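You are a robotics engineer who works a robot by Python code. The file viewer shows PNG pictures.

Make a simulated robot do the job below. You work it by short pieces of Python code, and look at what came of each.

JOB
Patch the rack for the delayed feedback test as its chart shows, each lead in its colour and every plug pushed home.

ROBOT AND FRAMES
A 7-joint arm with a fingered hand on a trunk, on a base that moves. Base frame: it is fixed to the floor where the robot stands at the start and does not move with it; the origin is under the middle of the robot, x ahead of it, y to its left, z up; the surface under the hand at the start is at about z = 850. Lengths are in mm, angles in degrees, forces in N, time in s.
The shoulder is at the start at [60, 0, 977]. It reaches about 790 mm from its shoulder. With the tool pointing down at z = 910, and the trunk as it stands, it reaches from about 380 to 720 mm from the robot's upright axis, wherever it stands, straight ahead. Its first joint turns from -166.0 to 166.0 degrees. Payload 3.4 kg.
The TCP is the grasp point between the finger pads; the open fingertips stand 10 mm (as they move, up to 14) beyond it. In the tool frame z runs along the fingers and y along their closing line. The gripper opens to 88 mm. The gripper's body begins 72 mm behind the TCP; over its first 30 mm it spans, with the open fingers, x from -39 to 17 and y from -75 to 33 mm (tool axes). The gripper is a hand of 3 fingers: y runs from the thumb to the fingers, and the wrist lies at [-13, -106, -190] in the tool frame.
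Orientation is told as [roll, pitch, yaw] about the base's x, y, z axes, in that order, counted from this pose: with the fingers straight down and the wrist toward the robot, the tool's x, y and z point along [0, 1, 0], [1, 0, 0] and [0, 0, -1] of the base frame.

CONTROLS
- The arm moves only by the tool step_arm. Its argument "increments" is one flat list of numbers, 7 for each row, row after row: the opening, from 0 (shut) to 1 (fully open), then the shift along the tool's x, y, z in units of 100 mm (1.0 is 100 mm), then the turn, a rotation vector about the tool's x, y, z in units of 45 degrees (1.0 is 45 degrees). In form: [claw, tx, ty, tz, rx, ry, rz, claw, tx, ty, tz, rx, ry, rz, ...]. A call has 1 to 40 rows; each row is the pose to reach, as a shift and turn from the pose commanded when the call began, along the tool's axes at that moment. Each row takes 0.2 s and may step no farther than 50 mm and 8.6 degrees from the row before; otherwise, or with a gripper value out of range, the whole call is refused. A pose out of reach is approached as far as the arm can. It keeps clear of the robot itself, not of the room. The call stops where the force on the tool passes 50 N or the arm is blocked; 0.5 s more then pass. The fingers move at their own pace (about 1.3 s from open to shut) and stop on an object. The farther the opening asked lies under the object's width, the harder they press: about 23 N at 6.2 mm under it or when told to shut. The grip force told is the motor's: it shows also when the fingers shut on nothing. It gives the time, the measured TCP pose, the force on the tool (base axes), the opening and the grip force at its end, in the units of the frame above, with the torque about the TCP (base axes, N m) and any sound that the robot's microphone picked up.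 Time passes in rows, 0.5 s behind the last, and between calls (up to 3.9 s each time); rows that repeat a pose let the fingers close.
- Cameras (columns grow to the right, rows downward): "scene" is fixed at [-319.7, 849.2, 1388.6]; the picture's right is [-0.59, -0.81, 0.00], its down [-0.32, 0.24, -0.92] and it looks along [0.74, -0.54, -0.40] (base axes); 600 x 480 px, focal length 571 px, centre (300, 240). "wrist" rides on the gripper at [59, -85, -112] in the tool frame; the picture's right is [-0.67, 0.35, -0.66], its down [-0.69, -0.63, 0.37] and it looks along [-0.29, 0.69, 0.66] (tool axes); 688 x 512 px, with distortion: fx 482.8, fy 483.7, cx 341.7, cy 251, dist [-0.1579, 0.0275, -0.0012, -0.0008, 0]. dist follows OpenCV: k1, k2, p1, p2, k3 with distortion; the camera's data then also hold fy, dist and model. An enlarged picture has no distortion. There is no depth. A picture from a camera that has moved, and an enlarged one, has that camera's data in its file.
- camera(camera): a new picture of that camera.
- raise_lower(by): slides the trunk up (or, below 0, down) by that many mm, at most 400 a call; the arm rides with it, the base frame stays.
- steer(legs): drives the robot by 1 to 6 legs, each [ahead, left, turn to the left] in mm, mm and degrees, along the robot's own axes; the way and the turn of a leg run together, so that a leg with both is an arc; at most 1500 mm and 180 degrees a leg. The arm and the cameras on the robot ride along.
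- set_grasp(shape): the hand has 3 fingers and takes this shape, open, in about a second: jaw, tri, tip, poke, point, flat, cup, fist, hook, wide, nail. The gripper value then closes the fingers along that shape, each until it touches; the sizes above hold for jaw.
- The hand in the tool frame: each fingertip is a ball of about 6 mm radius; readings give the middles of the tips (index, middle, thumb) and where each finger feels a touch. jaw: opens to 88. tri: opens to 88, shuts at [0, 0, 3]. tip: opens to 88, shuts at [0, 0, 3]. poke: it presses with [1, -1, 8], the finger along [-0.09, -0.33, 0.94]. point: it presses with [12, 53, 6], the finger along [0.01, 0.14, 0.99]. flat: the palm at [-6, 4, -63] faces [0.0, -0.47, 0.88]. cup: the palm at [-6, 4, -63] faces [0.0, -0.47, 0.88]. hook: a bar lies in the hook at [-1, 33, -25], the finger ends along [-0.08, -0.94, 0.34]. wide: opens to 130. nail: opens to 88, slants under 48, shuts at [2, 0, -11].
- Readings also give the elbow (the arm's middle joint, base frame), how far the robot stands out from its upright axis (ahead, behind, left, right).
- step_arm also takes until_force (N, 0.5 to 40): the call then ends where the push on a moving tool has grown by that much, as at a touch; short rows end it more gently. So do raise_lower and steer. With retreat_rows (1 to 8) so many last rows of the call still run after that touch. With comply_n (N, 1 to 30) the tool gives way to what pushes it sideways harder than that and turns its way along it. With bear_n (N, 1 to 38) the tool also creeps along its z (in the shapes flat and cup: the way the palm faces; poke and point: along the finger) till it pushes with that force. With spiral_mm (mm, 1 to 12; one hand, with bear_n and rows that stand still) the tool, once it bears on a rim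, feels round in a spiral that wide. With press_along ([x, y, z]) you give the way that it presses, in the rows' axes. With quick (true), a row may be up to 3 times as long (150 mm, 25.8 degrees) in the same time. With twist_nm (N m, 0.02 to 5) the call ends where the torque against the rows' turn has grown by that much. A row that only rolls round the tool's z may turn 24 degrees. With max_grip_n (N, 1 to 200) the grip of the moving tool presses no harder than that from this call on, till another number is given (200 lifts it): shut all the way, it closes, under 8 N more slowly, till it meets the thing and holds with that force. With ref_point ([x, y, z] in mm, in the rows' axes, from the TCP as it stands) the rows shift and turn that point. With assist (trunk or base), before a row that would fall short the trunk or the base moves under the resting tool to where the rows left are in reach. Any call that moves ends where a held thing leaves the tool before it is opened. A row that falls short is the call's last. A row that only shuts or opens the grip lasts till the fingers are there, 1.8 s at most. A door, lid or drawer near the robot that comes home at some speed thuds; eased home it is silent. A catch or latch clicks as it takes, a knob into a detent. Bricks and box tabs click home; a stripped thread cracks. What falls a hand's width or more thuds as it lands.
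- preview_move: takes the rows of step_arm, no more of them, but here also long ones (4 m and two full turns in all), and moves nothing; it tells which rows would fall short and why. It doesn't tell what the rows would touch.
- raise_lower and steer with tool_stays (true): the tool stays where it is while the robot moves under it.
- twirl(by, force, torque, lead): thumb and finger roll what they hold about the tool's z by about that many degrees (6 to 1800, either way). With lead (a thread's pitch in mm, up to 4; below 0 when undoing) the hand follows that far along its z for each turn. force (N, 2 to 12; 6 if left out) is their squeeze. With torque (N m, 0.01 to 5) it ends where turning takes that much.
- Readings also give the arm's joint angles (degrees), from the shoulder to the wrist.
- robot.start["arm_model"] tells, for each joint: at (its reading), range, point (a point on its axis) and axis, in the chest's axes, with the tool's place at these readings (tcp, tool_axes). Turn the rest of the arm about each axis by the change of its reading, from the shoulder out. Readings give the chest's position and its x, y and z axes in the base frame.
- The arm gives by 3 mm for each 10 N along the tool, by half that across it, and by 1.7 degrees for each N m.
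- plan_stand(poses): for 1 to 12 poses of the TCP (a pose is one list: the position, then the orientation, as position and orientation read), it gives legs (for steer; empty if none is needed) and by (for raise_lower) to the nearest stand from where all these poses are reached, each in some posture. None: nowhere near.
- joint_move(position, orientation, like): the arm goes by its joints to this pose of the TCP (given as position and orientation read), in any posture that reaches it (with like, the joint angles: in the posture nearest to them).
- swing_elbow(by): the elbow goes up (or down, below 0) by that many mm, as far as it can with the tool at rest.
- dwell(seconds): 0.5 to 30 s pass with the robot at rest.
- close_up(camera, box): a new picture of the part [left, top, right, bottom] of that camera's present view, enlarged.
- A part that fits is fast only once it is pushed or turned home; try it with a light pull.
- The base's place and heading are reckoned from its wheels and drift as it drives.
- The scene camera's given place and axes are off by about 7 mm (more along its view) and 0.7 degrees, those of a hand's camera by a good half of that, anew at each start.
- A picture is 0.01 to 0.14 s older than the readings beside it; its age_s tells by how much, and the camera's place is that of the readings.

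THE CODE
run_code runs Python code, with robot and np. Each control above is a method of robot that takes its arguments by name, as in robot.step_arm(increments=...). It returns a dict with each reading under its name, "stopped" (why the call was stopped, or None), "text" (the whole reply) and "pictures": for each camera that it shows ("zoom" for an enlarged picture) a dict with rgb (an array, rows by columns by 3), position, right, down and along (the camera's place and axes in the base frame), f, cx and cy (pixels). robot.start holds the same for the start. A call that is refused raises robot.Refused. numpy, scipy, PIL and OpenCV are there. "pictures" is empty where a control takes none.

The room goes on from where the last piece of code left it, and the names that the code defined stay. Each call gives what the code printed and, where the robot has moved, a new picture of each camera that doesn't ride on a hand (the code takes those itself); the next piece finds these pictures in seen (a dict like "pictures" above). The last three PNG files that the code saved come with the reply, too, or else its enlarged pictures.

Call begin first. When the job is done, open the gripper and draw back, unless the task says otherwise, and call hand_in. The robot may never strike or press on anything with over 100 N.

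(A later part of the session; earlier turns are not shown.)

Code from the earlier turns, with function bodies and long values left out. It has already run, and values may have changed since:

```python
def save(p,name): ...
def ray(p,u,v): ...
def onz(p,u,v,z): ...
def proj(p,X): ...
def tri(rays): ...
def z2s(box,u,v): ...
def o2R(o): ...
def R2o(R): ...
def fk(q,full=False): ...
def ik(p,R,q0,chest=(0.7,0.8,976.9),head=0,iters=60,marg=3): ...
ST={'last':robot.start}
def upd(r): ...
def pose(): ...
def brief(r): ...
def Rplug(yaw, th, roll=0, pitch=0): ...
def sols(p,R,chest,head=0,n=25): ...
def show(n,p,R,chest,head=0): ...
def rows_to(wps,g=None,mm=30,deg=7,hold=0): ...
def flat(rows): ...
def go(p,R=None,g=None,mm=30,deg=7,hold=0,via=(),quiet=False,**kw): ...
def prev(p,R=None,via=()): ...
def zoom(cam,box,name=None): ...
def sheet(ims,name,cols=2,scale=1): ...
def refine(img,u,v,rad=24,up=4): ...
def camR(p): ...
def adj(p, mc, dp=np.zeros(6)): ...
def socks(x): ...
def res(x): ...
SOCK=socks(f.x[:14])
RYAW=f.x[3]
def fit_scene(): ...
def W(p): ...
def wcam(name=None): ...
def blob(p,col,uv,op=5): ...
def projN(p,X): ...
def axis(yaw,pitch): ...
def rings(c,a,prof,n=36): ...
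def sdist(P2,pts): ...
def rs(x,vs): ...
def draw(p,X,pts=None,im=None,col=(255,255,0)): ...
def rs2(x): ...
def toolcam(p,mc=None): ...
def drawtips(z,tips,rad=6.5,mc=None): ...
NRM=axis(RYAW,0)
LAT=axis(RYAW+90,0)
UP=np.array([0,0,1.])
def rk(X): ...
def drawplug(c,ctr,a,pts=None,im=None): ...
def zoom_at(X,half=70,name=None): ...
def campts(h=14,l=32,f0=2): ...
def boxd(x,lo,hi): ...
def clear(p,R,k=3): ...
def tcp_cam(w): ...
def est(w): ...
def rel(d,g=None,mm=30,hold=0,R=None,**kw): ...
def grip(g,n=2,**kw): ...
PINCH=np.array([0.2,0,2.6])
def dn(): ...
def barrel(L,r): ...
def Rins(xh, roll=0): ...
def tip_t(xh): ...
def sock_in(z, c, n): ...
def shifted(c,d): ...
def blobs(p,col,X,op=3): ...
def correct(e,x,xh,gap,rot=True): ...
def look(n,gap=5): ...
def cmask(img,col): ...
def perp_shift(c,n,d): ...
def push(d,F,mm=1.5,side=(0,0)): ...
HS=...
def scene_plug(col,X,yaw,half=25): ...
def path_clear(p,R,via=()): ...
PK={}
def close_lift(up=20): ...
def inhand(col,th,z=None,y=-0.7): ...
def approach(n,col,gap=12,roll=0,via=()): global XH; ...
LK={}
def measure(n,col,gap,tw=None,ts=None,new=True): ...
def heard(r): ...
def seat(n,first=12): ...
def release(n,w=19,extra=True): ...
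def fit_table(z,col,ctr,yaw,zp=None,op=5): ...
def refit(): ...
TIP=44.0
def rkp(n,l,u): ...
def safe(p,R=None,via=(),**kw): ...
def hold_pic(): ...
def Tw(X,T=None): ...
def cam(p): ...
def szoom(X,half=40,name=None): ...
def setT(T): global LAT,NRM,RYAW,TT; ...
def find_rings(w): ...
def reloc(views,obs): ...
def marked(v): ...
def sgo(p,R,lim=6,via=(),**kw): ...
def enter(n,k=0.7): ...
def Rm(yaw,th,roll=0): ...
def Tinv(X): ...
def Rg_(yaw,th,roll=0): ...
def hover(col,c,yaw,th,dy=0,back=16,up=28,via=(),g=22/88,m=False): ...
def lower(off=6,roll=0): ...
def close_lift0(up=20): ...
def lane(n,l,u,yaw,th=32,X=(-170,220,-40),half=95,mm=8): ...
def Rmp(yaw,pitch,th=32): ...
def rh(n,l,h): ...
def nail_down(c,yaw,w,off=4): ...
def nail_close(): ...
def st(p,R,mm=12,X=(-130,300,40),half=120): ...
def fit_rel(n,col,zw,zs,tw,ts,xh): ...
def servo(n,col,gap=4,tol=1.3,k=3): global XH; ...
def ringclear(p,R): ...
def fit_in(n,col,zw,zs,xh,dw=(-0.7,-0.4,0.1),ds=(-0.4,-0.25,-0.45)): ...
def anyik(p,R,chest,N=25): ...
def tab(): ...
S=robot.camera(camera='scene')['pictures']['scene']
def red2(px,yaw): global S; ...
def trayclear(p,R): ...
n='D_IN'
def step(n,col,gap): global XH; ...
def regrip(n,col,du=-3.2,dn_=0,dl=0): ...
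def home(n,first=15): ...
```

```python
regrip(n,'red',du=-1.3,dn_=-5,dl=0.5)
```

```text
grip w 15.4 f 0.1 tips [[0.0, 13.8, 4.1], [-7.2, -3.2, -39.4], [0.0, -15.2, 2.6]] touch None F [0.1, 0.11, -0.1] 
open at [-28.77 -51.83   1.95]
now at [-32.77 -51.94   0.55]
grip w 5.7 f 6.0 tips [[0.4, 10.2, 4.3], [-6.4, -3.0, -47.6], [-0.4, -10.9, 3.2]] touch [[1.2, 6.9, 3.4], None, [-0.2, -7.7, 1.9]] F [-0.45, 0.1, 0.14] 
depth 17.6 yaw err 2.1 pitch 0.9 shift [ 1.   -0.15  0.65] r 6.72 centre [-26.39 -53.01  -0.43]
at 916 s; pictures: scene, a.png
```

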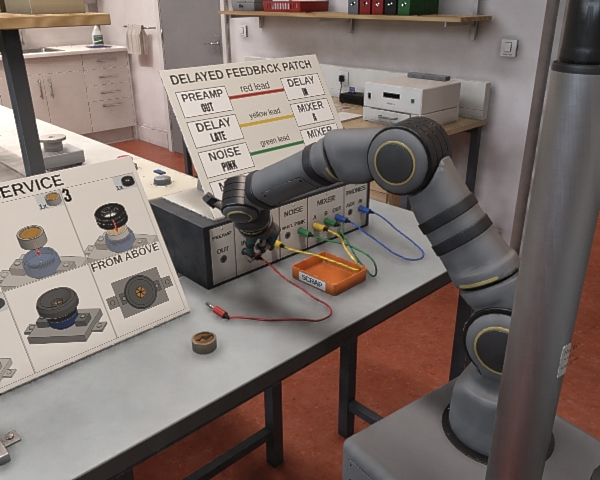

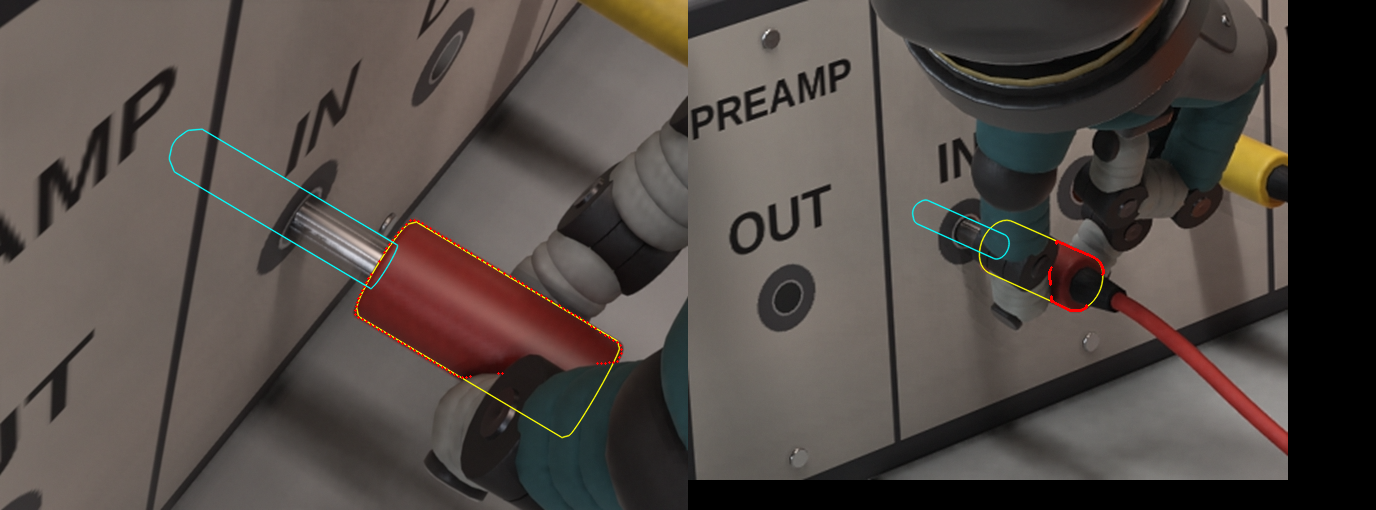

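```python
r=grip(0,n=4,max_grip_n=12); r=grip(0,n=4,max_grip_n=200)
r=push(15,22,mm=0.7,side=(0.5,0.3)); print('   ',r['fingertips'],r.get('touch'),clear(*pose())[0],heard(r))
zw,zs=look(n,-15); sheet([zw['rgb'],zs['rgb']],'a.png')
```

```text
grip w 5.9 f 11.8 tips [[0.2, 10.5, 3.9], [-6.6, -2.3, -49.9], [0.8, -9.8, 4.0]] touch [[1.6, 7.3, 3.6], None, [0.5, -7.4, 2.0]] F [-1.49, -0.09, 0.06] 
grip w 3.9 f 23.1 tips [[1.3, 10.5, 3.6], [-6.6, -2.3, -49.9], [0.8, -9.8, 4.0]] touch [[0.8, 7.0, 3.5], None, [-0.1, -6.2, 1.8]] F [-0.68, 0.67, -0.02] 
moved [11.62  1.09  0.9 ] F(n,l,u) [-10.73   1.22   0.  ] tcp rk [-23.39 -50.68   0.36] grip 4.0 22.8 None
    [[-0.3, 8.5, 3.7], [-6.6, -2.3, -49.9], [-0.9, -10.3, 2.7]] [[0.7, 6.3, 2.9], None, [-0.7, -5.7, 1.6]] (13.1, 'idx') []
at 923 s; pictures: scene, a.png
```

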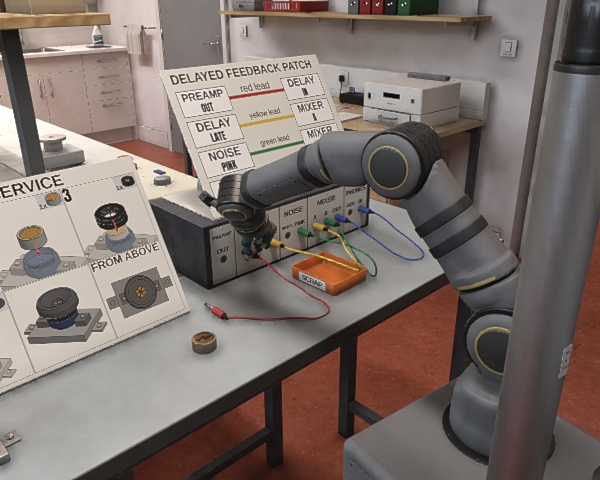

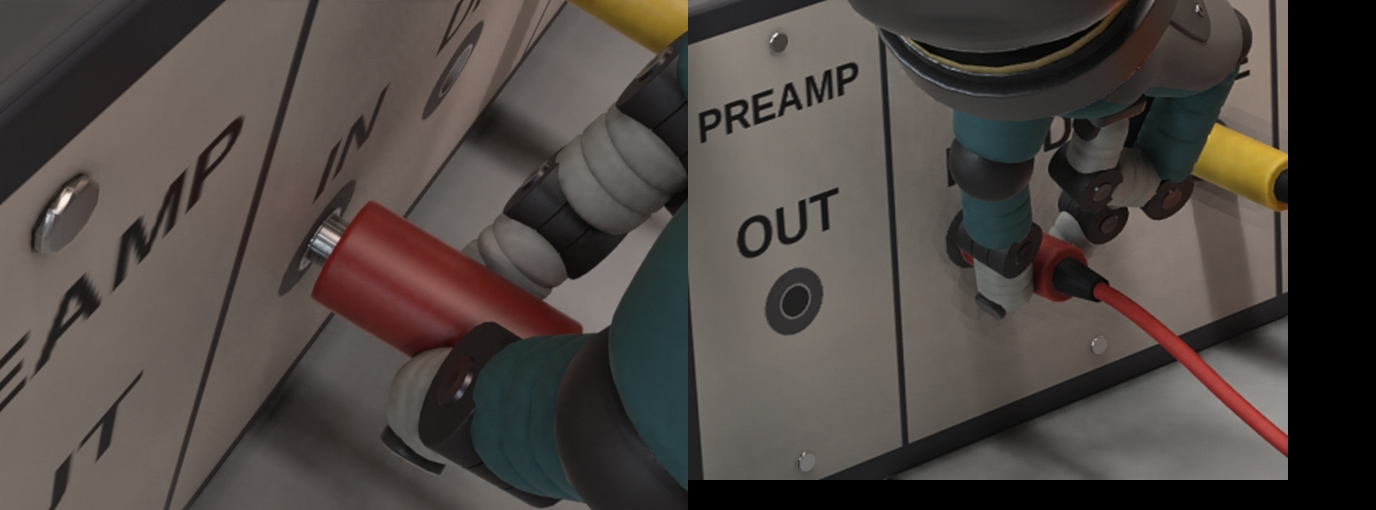

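```python
H=[]
for d,F in ((6,10),(3,6),(2,4)):
    r=push(d,F,mm=0.6); H+=heard(r); print('   ',r['fingertips'],r.get('touch'),clear(*pose())[0])
    Fn=-np.array(r['force'])@NRM
    if H or Fn>21 or abs(rk(pose()[0])[2])>4 or clear(*pose())[0][0]<4: break
print(H)
zw,zs=look(n,-15); sheet([zw['rgb'],zs['rgb']],'a.png')
```

```text
moved [3.09 0.53 0.  ] F(n,l,u) [-15.53   1.51  -0.1 ] tcp rk [-20.3  -50.16   0.36] grip 4.3 23.4 None
    [[-0.3, 8.5, 3.7], [-6.6, -2.3, -49.9], [-0.6, -9.5, 2.2]] [[0.6, 7.4, 3.2], None, [-1.3, -5.8, 2.1]] (10.0, 'idx')
['heard: snap']
at 925 s; pictures: scene, a.png
```

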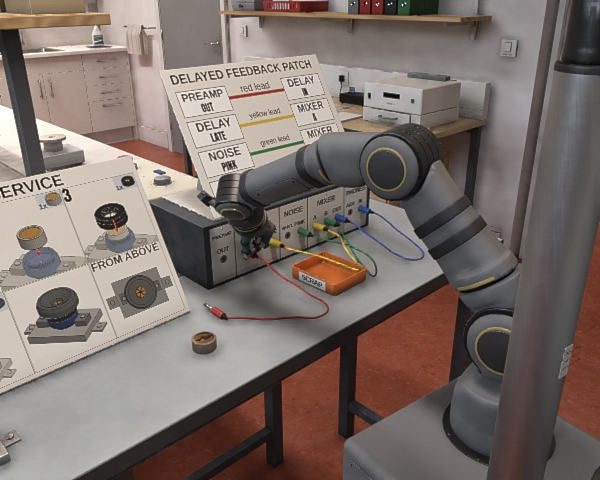

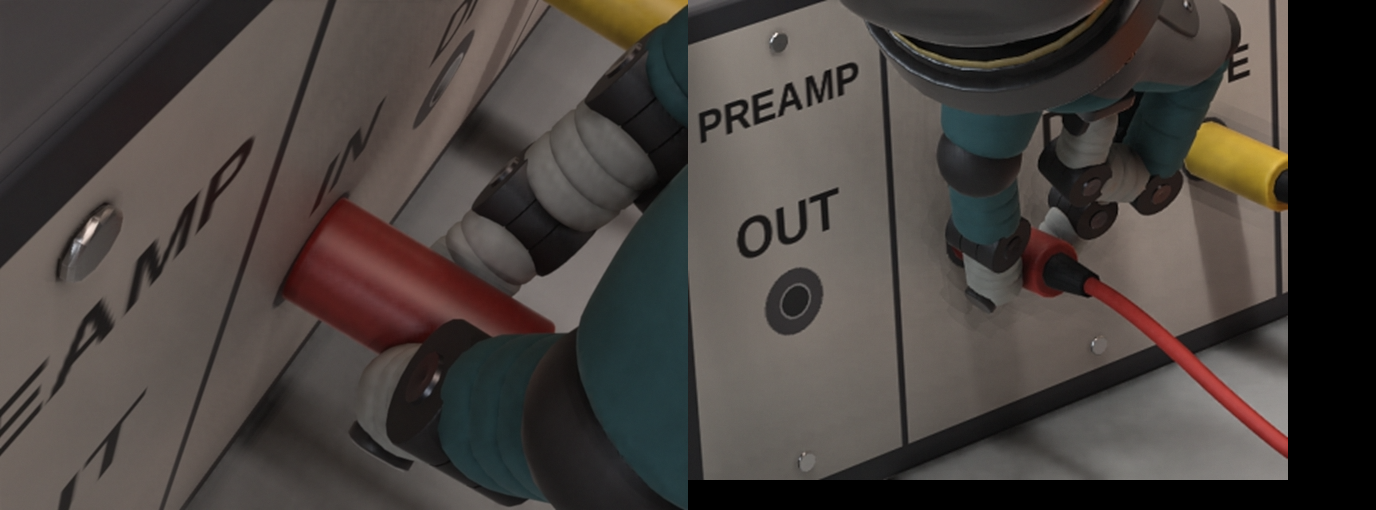

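```python
ims=release(n,w=21)
r=sgo(rh(-120,-20,130),Rplug(RYAW,24))
a1=tab()
c1,y1_,im1=red2((218,313),8)
R=Rplug(y1_,27); p=c1-axis(y1_,0)*6-R@PINCH; print(ringclear(p,R),clear(p,R)); print([ (n_,rk(p+R@c_).round()) for c_,r_,n_ in HS if n_ in('cam','wrist')])
sheet(ims+[a1,im1],'a.png')
```

```text
force before opening [-9.1, -1.3, -0.1]
grip w 22.8 f 0.0 tips [[0.5, 16.1, 2.8], [-7.2, -4.4, -40.7], [0.4, -17.7, 2.5]] touch None F [-0.61, -0.1, 0.29] 
go: pos [549.2 309.1 948.7] err [ 1.41 -0.65 -0.3 ] ori [24.4, -0.1, -79.3] F [-0.5, 0.3, 0.0] w 22.5 0.1 q [-20.  24.  -0.  89. -48.  60. 129.] 
go: pos [472.5 329.1 980.9] err [-0.67 -0.97  0.86] ori [24.3, 0.2, -82.6] F [-0.2, 0.4, -0.6] w 22.5 0.1 q [-25.  10.   2. 101. -47.  68. 135.] 
plug [488.5 437.6 857. ] yaw 5.4 r 6.65 res75 0.82
[-91.67  84.86 -48.44]
[(37.7, 'th3'), (43.5, 'th2')] [(93.2, 'idx2'), (93.9, 'idx'), (98.9, 'idx3')]
[('cam', array([-85., 168.,  83.])), ('cam', array([-86., 188., 104.])), ('cam', array([-94., 182.,  69.])), ('cam', array([-95., 203.,  90.])), ('cam', array([-105.,  161.,   89.])), ('cam', array([-105.,  181.,  110.])), ('cam', array([-114.,  175.,   75.])), ('cam', array([-115.,  195.,   96.])), ('wrist', array([-194.,  194.,  117.]))]
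at 933 s; pictures: scene, a.png
```

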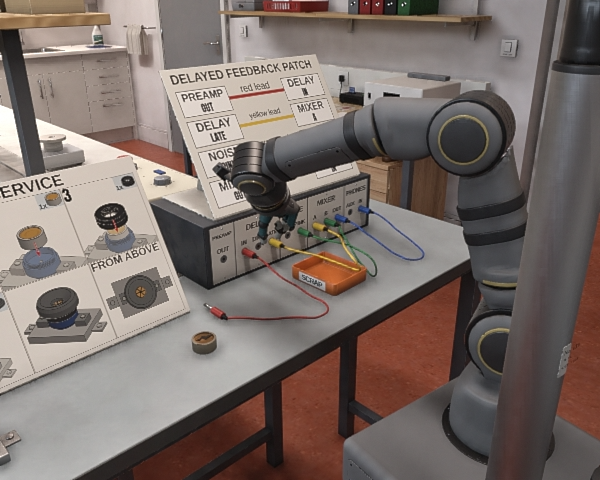

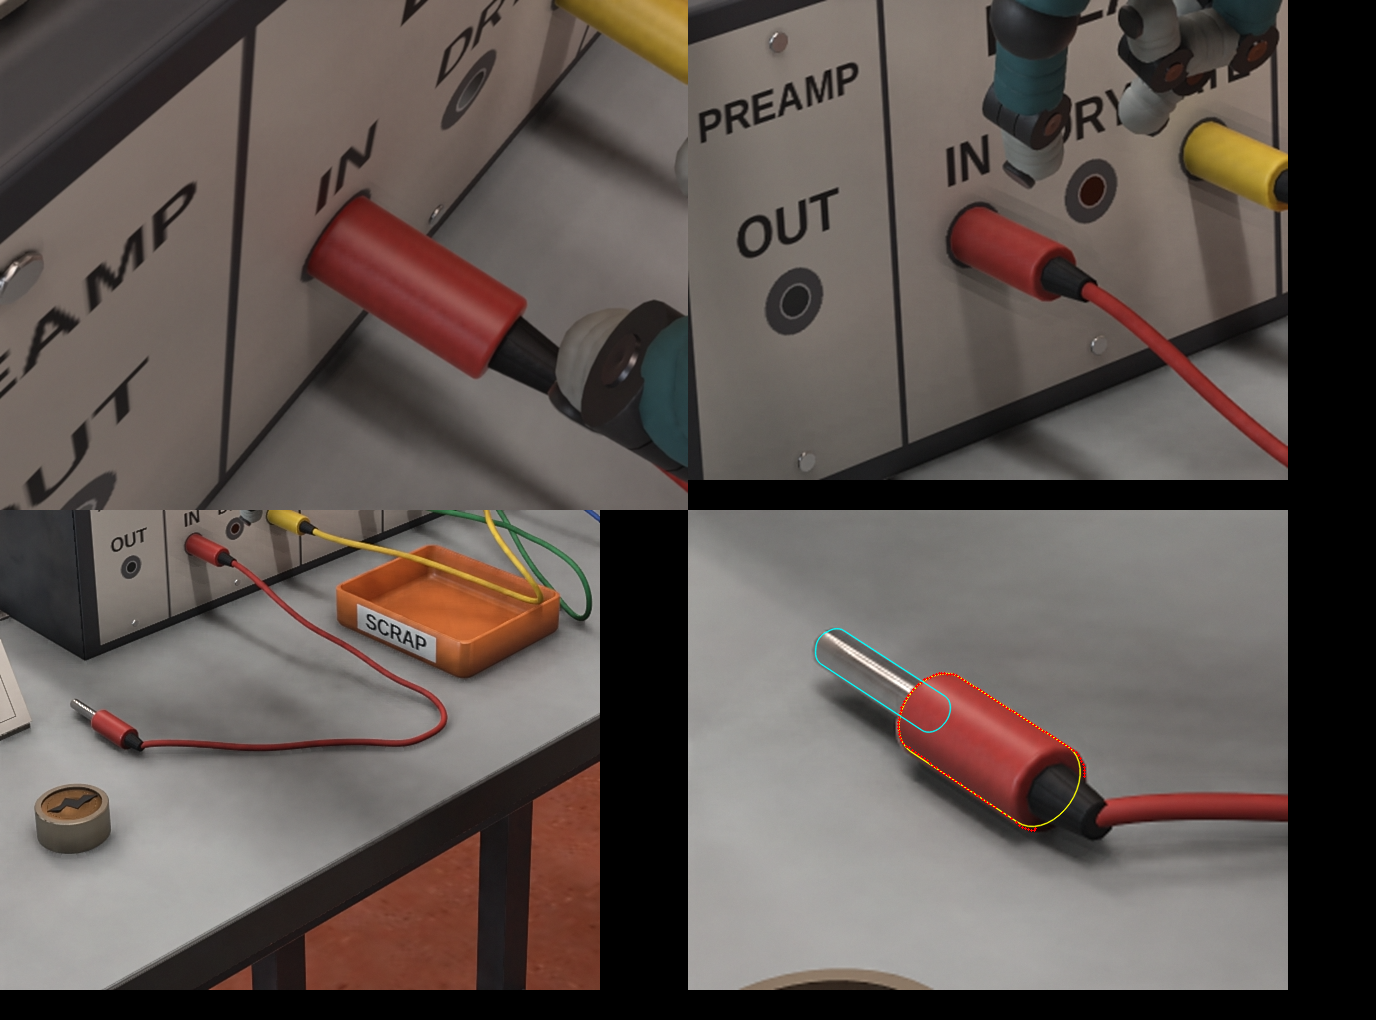

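```python
im=hover('red',c1,y1_,27,dy=0,back=16,up=30,m=False,g=22/88,via=[(rh(-120,70,80),Rplug(RYAW,26))])
print(rk(PK['c']),PK['yaw']); assert PK['res']<2
ims=lower(off=6)
w=wcam(); p,R=tcp_cam(w); a=axis(PK['yaw'],0); rt=np.cross(a,UP)
d=p+R@np.array([0,-1,2.5])-PK['c']; print('along,right',d@a,d@rt)
sheet([im]+ims,'a.png')
```

```text
go: pos [471.6 437.2 884.6] err [-0.97  1.1  -2.4 ] ori [26.5, -0.1, -84.5] F [-0.2, -0.4, 0.8] w 22.5 0.1 q [-36.  30.   5.  93. -51.  71. 157.] 
plug [486.66 437.02 857.  ] yaw 6.0 r 6.76 res75 0.51
[-93.56  84.5  -48.44] 6.003363818280248
go: pos [479.4 435.2 860.6] err [ 0.1 -0.3  4. ] ori [27.4, -0.1, -84.6] F [-0.6, 1.2, 1.5] w 22.9 0.0 q [-36.  33.   4.  93. -52.  68. 160.] stopped in row 13: the force on the tool changed by as much as was asked; the commanded pose now lies on the row's line, as far along as the tool got
tips [[0.5, 16.1, 2.8], [-6.1, -3.3, -40.0], [0.7, -17.6, 2.0]] touch [None, None, [-5.1, -19.7, 8.7]]
tip heights [858.0, 893.0, 858.8] [850.2]
along,right -6.989413686509761 0.2565820611183699
at 939 s; pictures: scene, a.png
```

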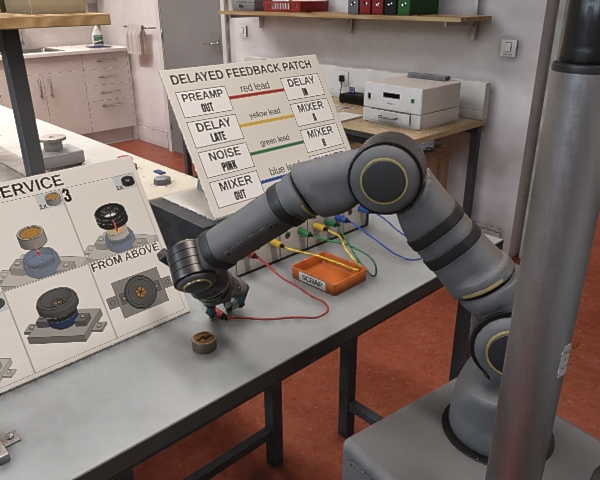

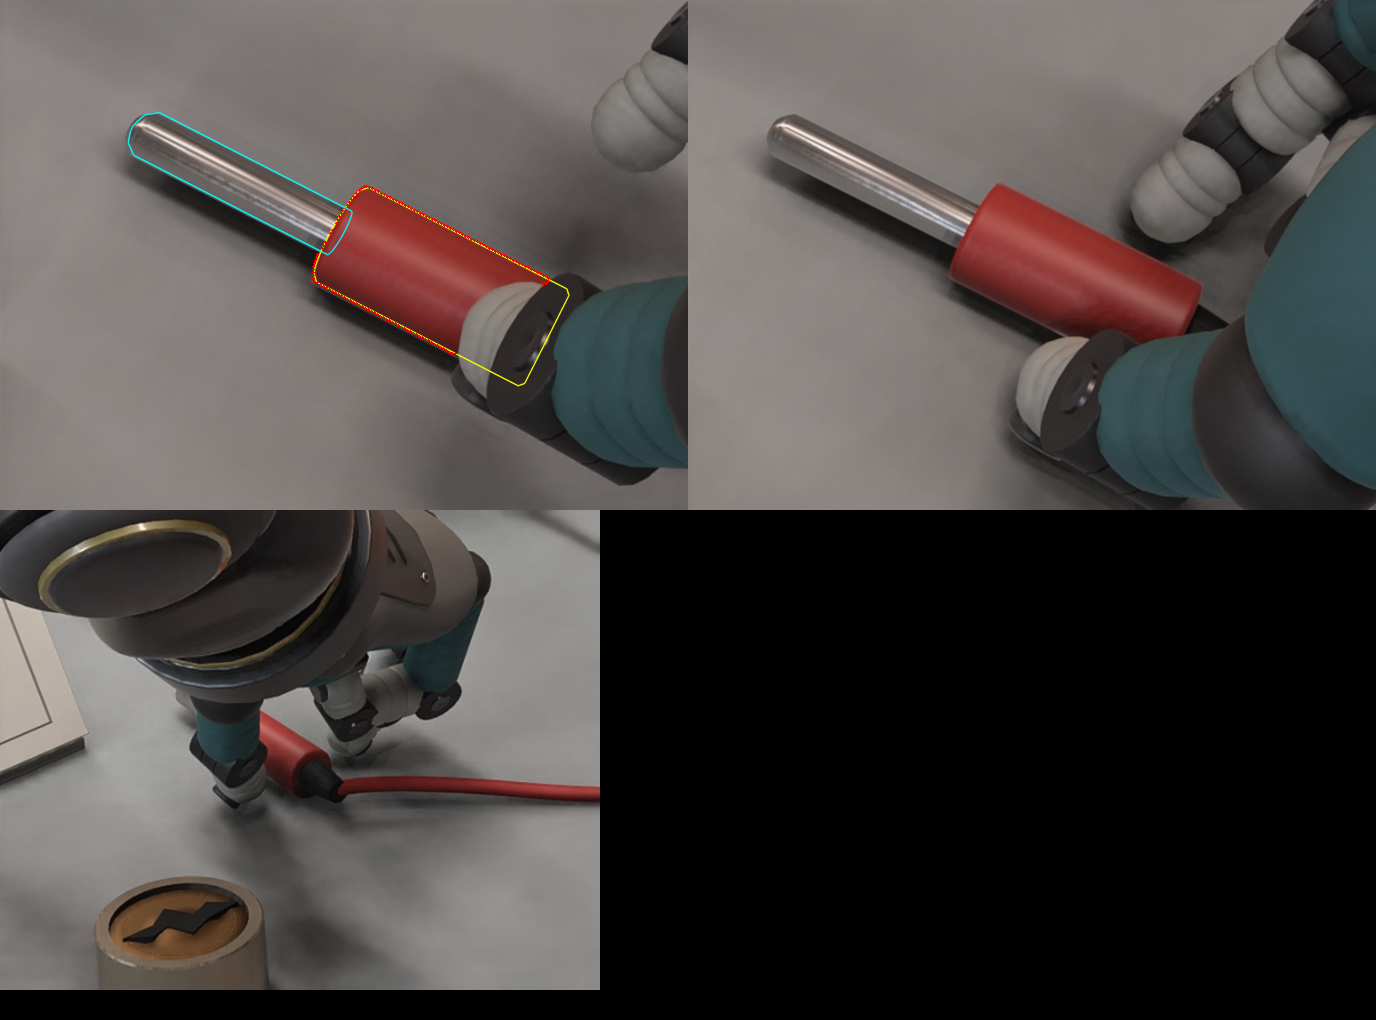

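```python
r=grip(0,n=6,max_grip_n=8,bear_n=3,press_along=dn())
r=rel([0,0,15],mm=5,hold=1); print(r['fingertips'],r.get('touch')); assert not r['stopped']
r=grip(0,n=4,max_grip_n=200)
XH,im=inhand('red',27)
cs=cam(S); o=np.array(S['position'])
for uv in [(190,311),(162,234),(133,156)]:
    X=onz(cs,*uv,800); d=X-o; t=(111-rk(o)[1])/(d@LAT); print('chart edge',rk(o+d*t))
n='PRE_OUT'; Ri=Rins(XH,0); tg=SOCK[n]-NRM*10-Ri@tip_t(XH)
print('clear at home',clear(tg+NRM*40,Ri), [rk(tg+NRM*40+Ri@c_).round() for c_,r_,n_ in HS if n_ in('cam',)][:4])
r=sgo(tg-NRM*20,Ri,mm=5,deg=3,hold=1); print(r['fingertips'],r.get('touch'))
XH,im2=inhand('red',27)
sheet([im,im2,tab()],'a.png')
```

```text
grip w 9.7 f 8.4 tips [[0.9, 11.1, 3.4], [-6.9, -2.2, -49.2], [0.5, -11.4, 2.0]] touch [[-0.4, 7.1, 2.8], None, [0.2, -7.5, 4.1]] F [-0.28, 0.21, 3.1] 
go: pos [480.3 434.7 872.7] err [ 0.7 -0.5 -2.5] ori [27.3, -0.2, -84.6] F [-0.1, 0.4, -0.8] w 9.7 3.3 q [-36.  32.   4.  92. -52.  69. 159.] 
[[0.8, 11.7, 2.2], [-7.4, -2.0, -46.3], [1.1, -11.0, 2.8]] [[0.5, 7.9, 4.7], None, [0.7, -6.6, 4.8]]
grip w 11.1 f 10.0 tips [[0.4, 9.4, 2.7], [-7.1, -1.9, -49.2], [0.7, -11.7, 2.1]] touch [[1.0, 7.2, 2.6], None, [0.9, -6.8, 3.4]] F [0.01, -0.06, -0.38] 
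inhand [ 5.83 -0.7   3.82 -4.21 26.09  1.  ]
chart edge [-39.86 111.   -54.36]
chart edge [ 31.95 111.    79.57]
chart edge [106.82 111.   214.16]
clear at home [(9.4, 'th1'), (12.8, 'idx'), (13.4, 'th2')] [array([ -2.,  82., 130.]), array([ -1., 102., 151.]), array([-11.,  97., 116.]), array([-11., 117., 137.])]
go: pos [508.6 354.7 907.3] err [-0.91  0.26  1.  ] ori [26.3, 0.0, -86.5] F [0.9, 1.2, 0.4] w 10.4 9.9 q [-28.  26.   0.  95. -50.  65. 148.] 
[[0.4, 9.4, 2.7], [-7.1, -1.9, -49.2], [4.5, -9.9, 1.7]] [[0.5, 7.7, 2.7], None, [2.0, -6.0, 3.7]]
inhand [ 7.04 -0.7   3.41  1.2  25.23  0.99]
at 948 s; pictures: scene, a.png
```

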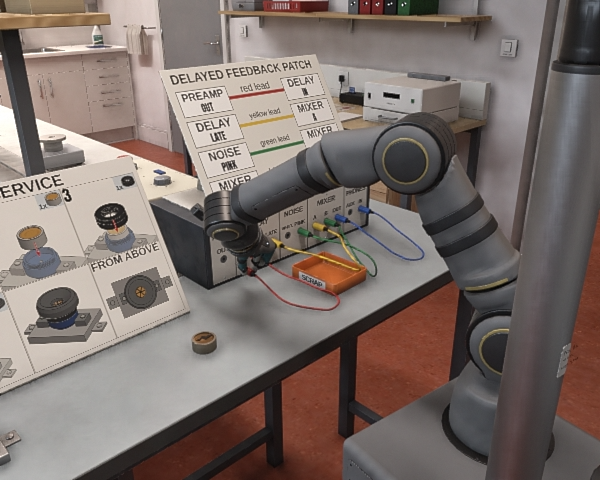

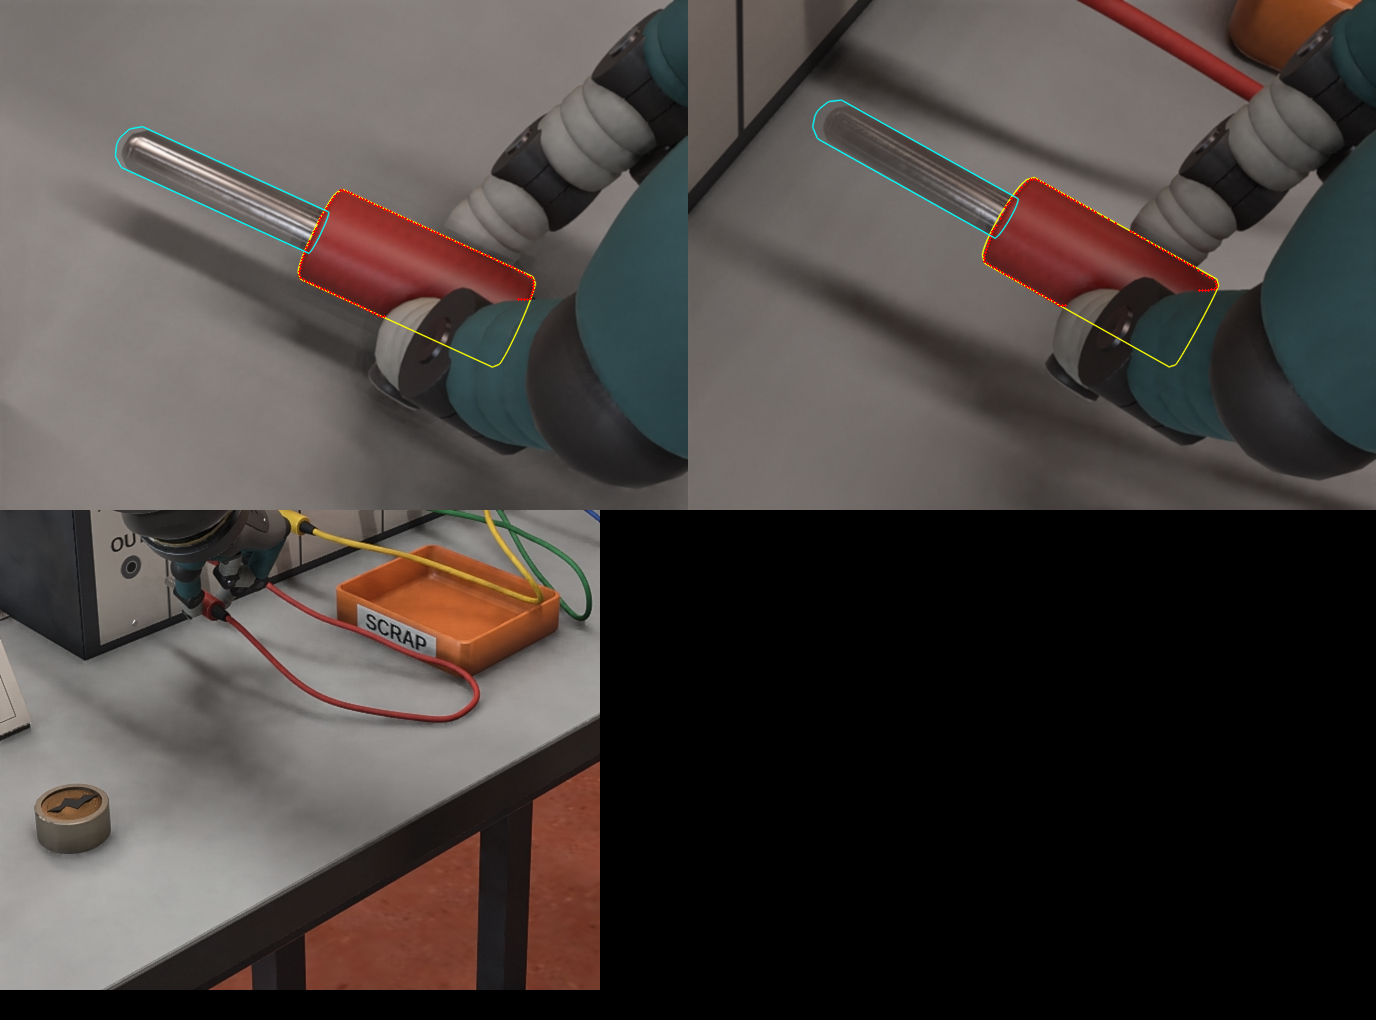

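```python
Ri=Rins(XH,0); tg=SOCK[n]-NRM*11-Ri@tip_t(XH)+UP*2+LAT*1
r=sgo(tg,Ri,mm=5,deg=2,hold=2)
measure(n,'red',10)
```

```text
go: pos [528.9 357.8 908.3] err [1.43 0.75 0.78] ori [25.0, 0.3, -82.1] F [0.1, -0.2, -0.2] w 9.7 9.8 q [-26.  28.   1.  91. -50.  62. 142.] 
socket offsets wrist [-1.06  0.11 -0.65] scene [0.43 0.47 0.35]
tip-socket (ahead,left,up) [-7.55 -1.92 -3.38] yaw err 1.6 pitch -1.1 depth 3.0 r 6.70 inhand [ 5.71  1.18  6.56 -0.86 26.14]
at 950 s; pictures: scene, a.png
```

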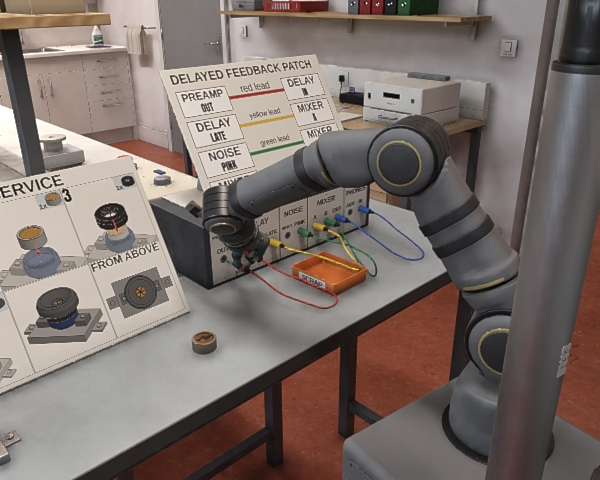

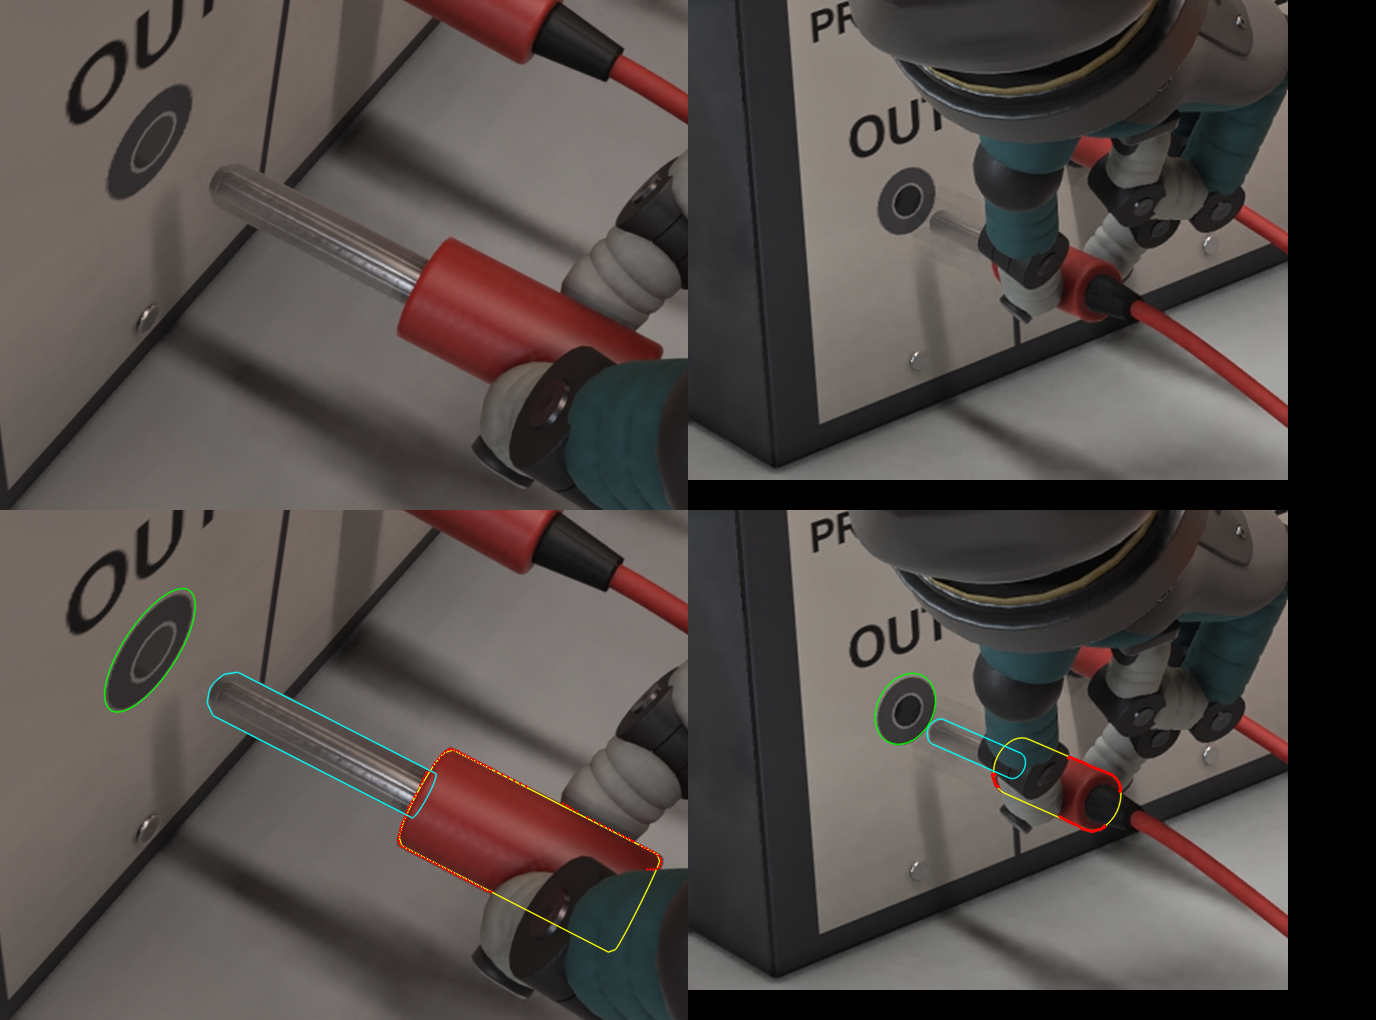

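```python
LK['e'][1:]*=0.85
step(n,'red',3.5)
```

```text
go: pos [532.9 359.  909.2] err [ 0.18 -0.91 -1.97] ori [25.0, 0.3, -82.1] F [-0.8, -0.3, -0.1] w 9.7 10.1 q [-26.  29.   1.  89. -50.  63. 141.] 
socket offsets wrist [-1.67  0.03 -0.86] scene [-0.25  0.13 -0.62]
tip-socket (ahead,left,up) [-4.33  1.06  0.25] yaw err 1.1 pitch -2.0 depth -0.0 r 6.69 inhand [ 5.73  1.09  6.39 -0.42 27.  ]
at 951 s; pictures: scene, a.png
```

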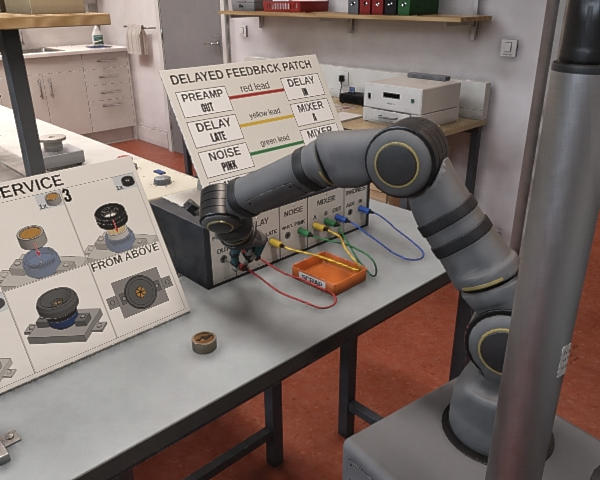

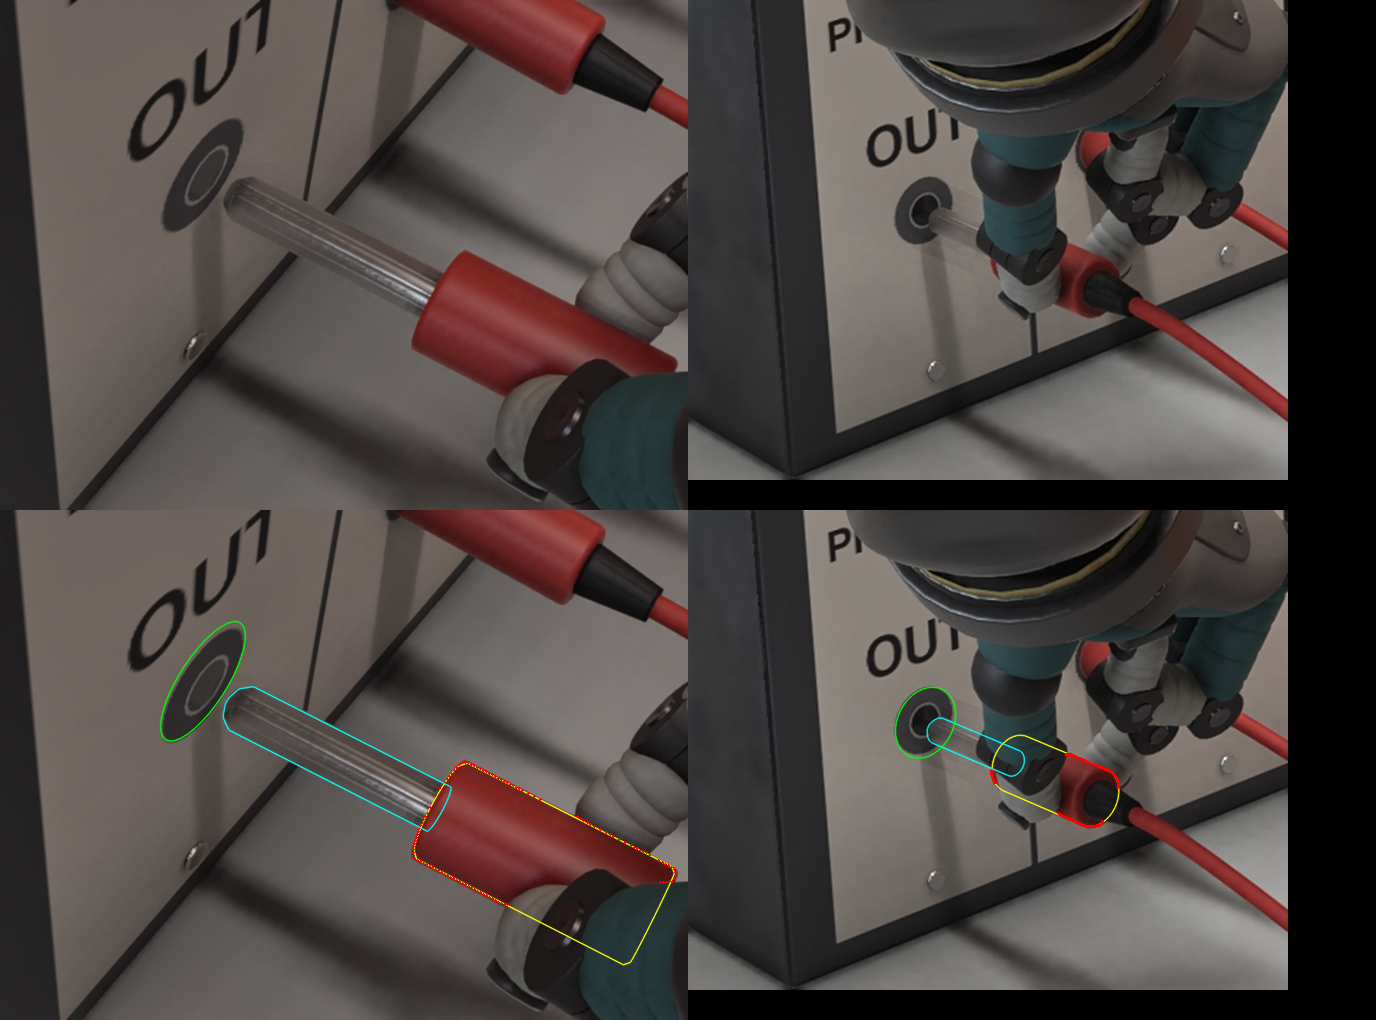

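```python
XH=LK['xn']; e=LK['e']
rel(-LAT*e[1]*0.7-UP*e[2]*0.7,quiet=True,hold=2)
r=push(-e[0]+11,4,mm=1.0); print(r['fingertips'],r.get('touch'))
zw,zs=look(n,-10); x,ims=fit_in(n,'red',zw,zs,XH,dw=(-1.3,0.1,-0.8),ds=(0,0.2,-0.2))
if x[0]>7 and abs(x[1]-RYAW)<3.5 and abs(x[2])<3.5:
    c_=-(TIP-x[0])*axis(x[1],x[2]); print('centre off',c_@LAT,c_[2])
    r=push(18-x[0],7,mm=0.8,side=(-0.6*(c_@LAT),-0.8*c_[2])); print(r['fingertips'],r.get('touch'))
    zw,zs=look(n,-12); x,ims=fit_in(n,'red',zw,zs,XH,dw=(-1.3,0.1,-0.8),ds=(0,0.2,-0.2))
sheet(ims,'a.png')
```

```text
moved [13.92  0.1   1.  ] F(n,l,u) [-1.07  0.33 -0.3 ] tcp rk [-43.85   0.9    5.66] grip 10.3 9.9 None
[[1.1, 9.6, 3.1], [-7.1, -1.9, -49.2], [2.6, -11.0, 2.4]] [[1.5, 7.2, 3.5], None, [1.3, -7.0, 2.9]]
depth 9.7 yaw err -0.1 pitch -1.3 shift [-0.07  0.15  0.56] r 6.72 centre [-34.27   0.07   0.76]
centre off 0.06885910517830379 0.762651342475916
moved [ 8.77  0.03 -1.2 ] F(n,l,u) [-4.07  0.5  -0.1 ] tcp rk [-35.08   0.93   4.46] grip 8.6 23.2 None
[[1.1, 9.6, 3.1], [-7.1, -1.9, -49.2], [1.5, -8.6, 2.0]] [[-0.1, 7.1, 3.8], None, [-0.3, -6.8, 3.0]]
depth 16.8 yaw err 1.1 pitch -0.5 shift [-0.5  -0.62  0.36] r 6.72 centre [-27.23  -0.5    0.25]
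at 958 s; pictures: scene, a.png
```

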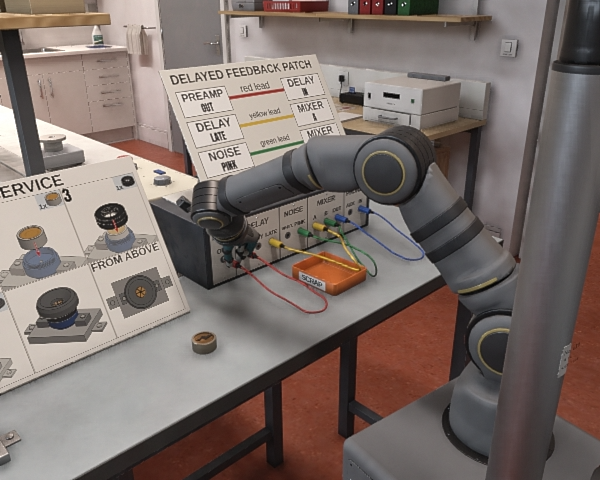

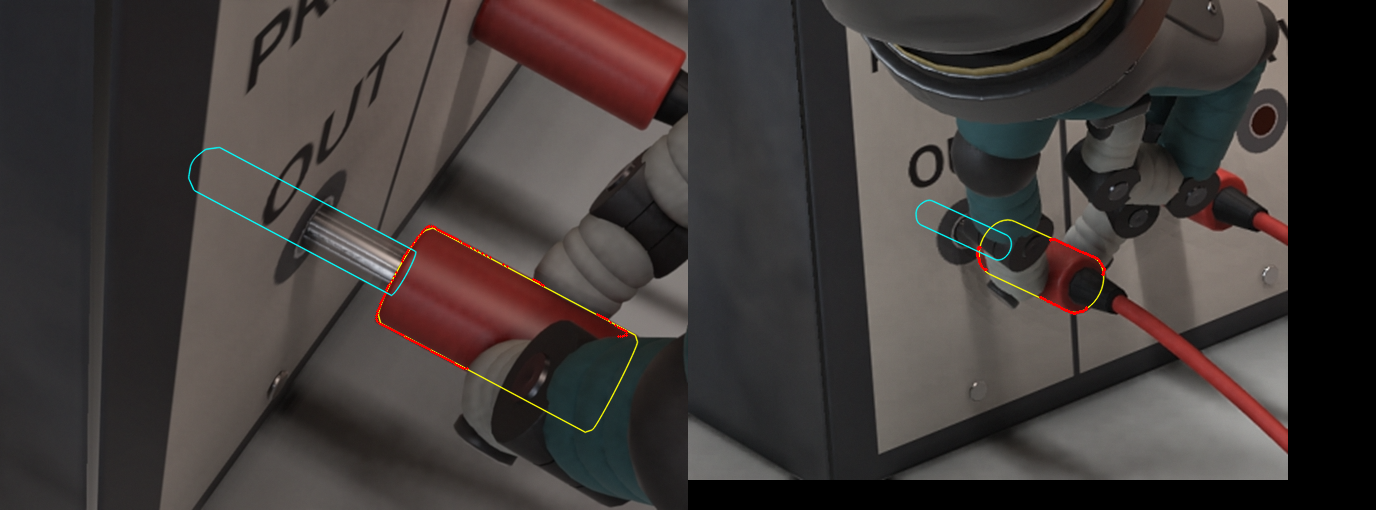

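```python
regrip(n,'red',du=-2.8,dn_=0,dl=0)
```

```text
grip w 17.1 f 0.1 tips [[0.4, 15.3, 4.1], [-7.0, -3.4, -39.8], [0.7, -16.1, 2.7]] touch None F [-0.09, 0.02, 0.15] 
open at [-35.68   1.7    4.69]
now at [-34.95   0.68   1.43]
grip w 9.7 f 6.4 tips [[-0.1, 10.9, 3.6], [-7.4, -2.3, -44.6], [-0.5, -10.8, 3.3]] touch [[-0.3, 6.6, 2.7], None, [-0.1, -6.2, 3.7]] F [0.16, 0.12, 0.01] 
depth 16.6 yaw err 1.5 pitch 0.4 shift [0.32 0.17 0.96] r 6.71 centre [-27.38  -0.7   -0.21]
at 964 s; pictures: scene, a.png
```

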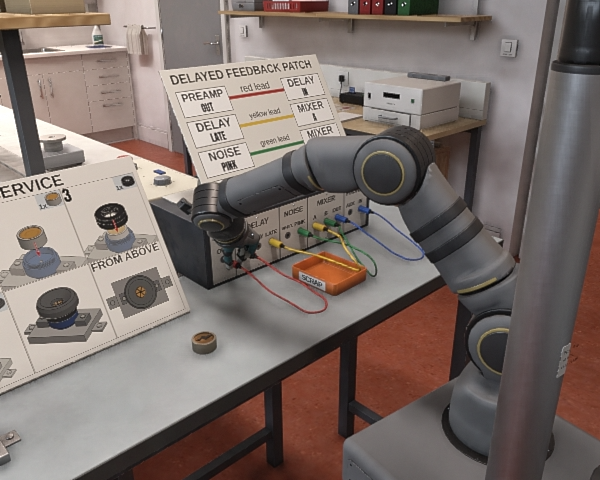

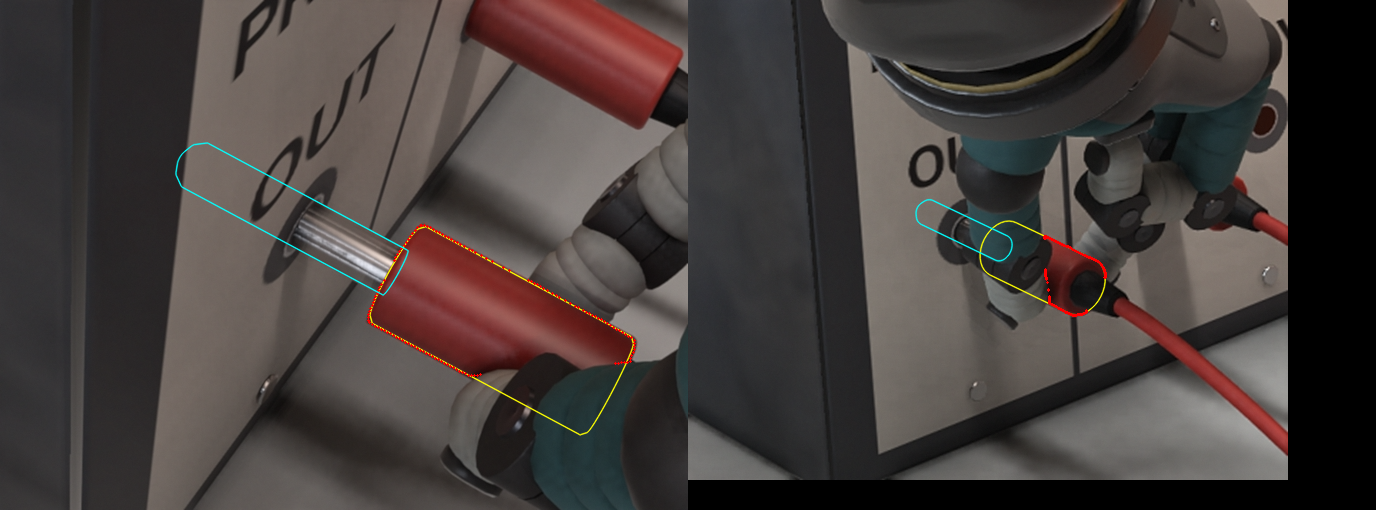

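```python
r=grip(0,n=4,max_grip_n=12); r=grip(0,n=4,max_grip_n=200)
r=push(15,22,mm=0.7,side=(0.3,-0.3)); H=heard(r); print('   ',r['fingertips'],r.get('touch'),clear(*pose())[0],H)
if not H and not r['stopped'] and abs(rk(pose()[0])[2])<3.5:
  for d,F in ((6,10),(3,6),(2,4)):
    r=push(d,F,mm=0.6); H+=heard(r); print('   ',r['fingertips'],r.get('touch'),clear(*pose())[0])
    Fn=-np.array(r['force'])@NRM
    if H or Fn>21 or abs(rk(pose()[0])[2])>4 or clear(*pose())[0][0]<4: break
print(H)
zw,zs=look(n,-15); sheet([zw['rgb'],zs['rgb']],'a.png')
```

```text
grip w 9.1 f 11.9 tips [[0.9, 9.5, 3.1], [-7.1, -2.0, -48.9], [-0.5, -10.8, 3.3]] touch [[2.2, 7.0, 2.8], None, [0.0, -7.1, 3.0]] F [0.13, 0.75, 0.25] 
grip w 7.9 f 23.4 tips [[0.9, 9.5, 3.1], [-7.1, -2.0, -48.9], [-0.2, -9.8, 2.5]] touch [[1.0, 6.6, 2.7], None, [-0.6, -6.6, 2.4]] F [-0.17, 0.29, 0.22] 
moved [12.5   0.88  1.9 ] F(n,l,u) [-9.27  0.03  0.1 ] tcp rk [-23.89   1.77   2.16] grip 7.9 22.3 None
    [[0.2, 9.8, 2.7], [-7.1, -2.0, -48.9], [-1.2, -9.2, 2.3]] [[0.2, 7.9, 2.3], None, [-0.7, -6.2, 2.1]] (13.8, 'th1') []
moved [ 3.   -0.17  0.2 ] F(n,l,u) [-13.64  -0.34  -0.4 ] tcp rk [-20.89   1.6    2.36] grip 7.9 23.4 None
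    [[0.2, 9.8, 2.7], [-7.1, -2.0, -48.9], [-1.2, -9.2, 2.3]] [[-0.3, 7.8, 2.1], None, [-1.5, -6.1, 2.1]] (10.8, 'th1')
['heard: snap']
at 973 s; pictures: scene, a.png
```

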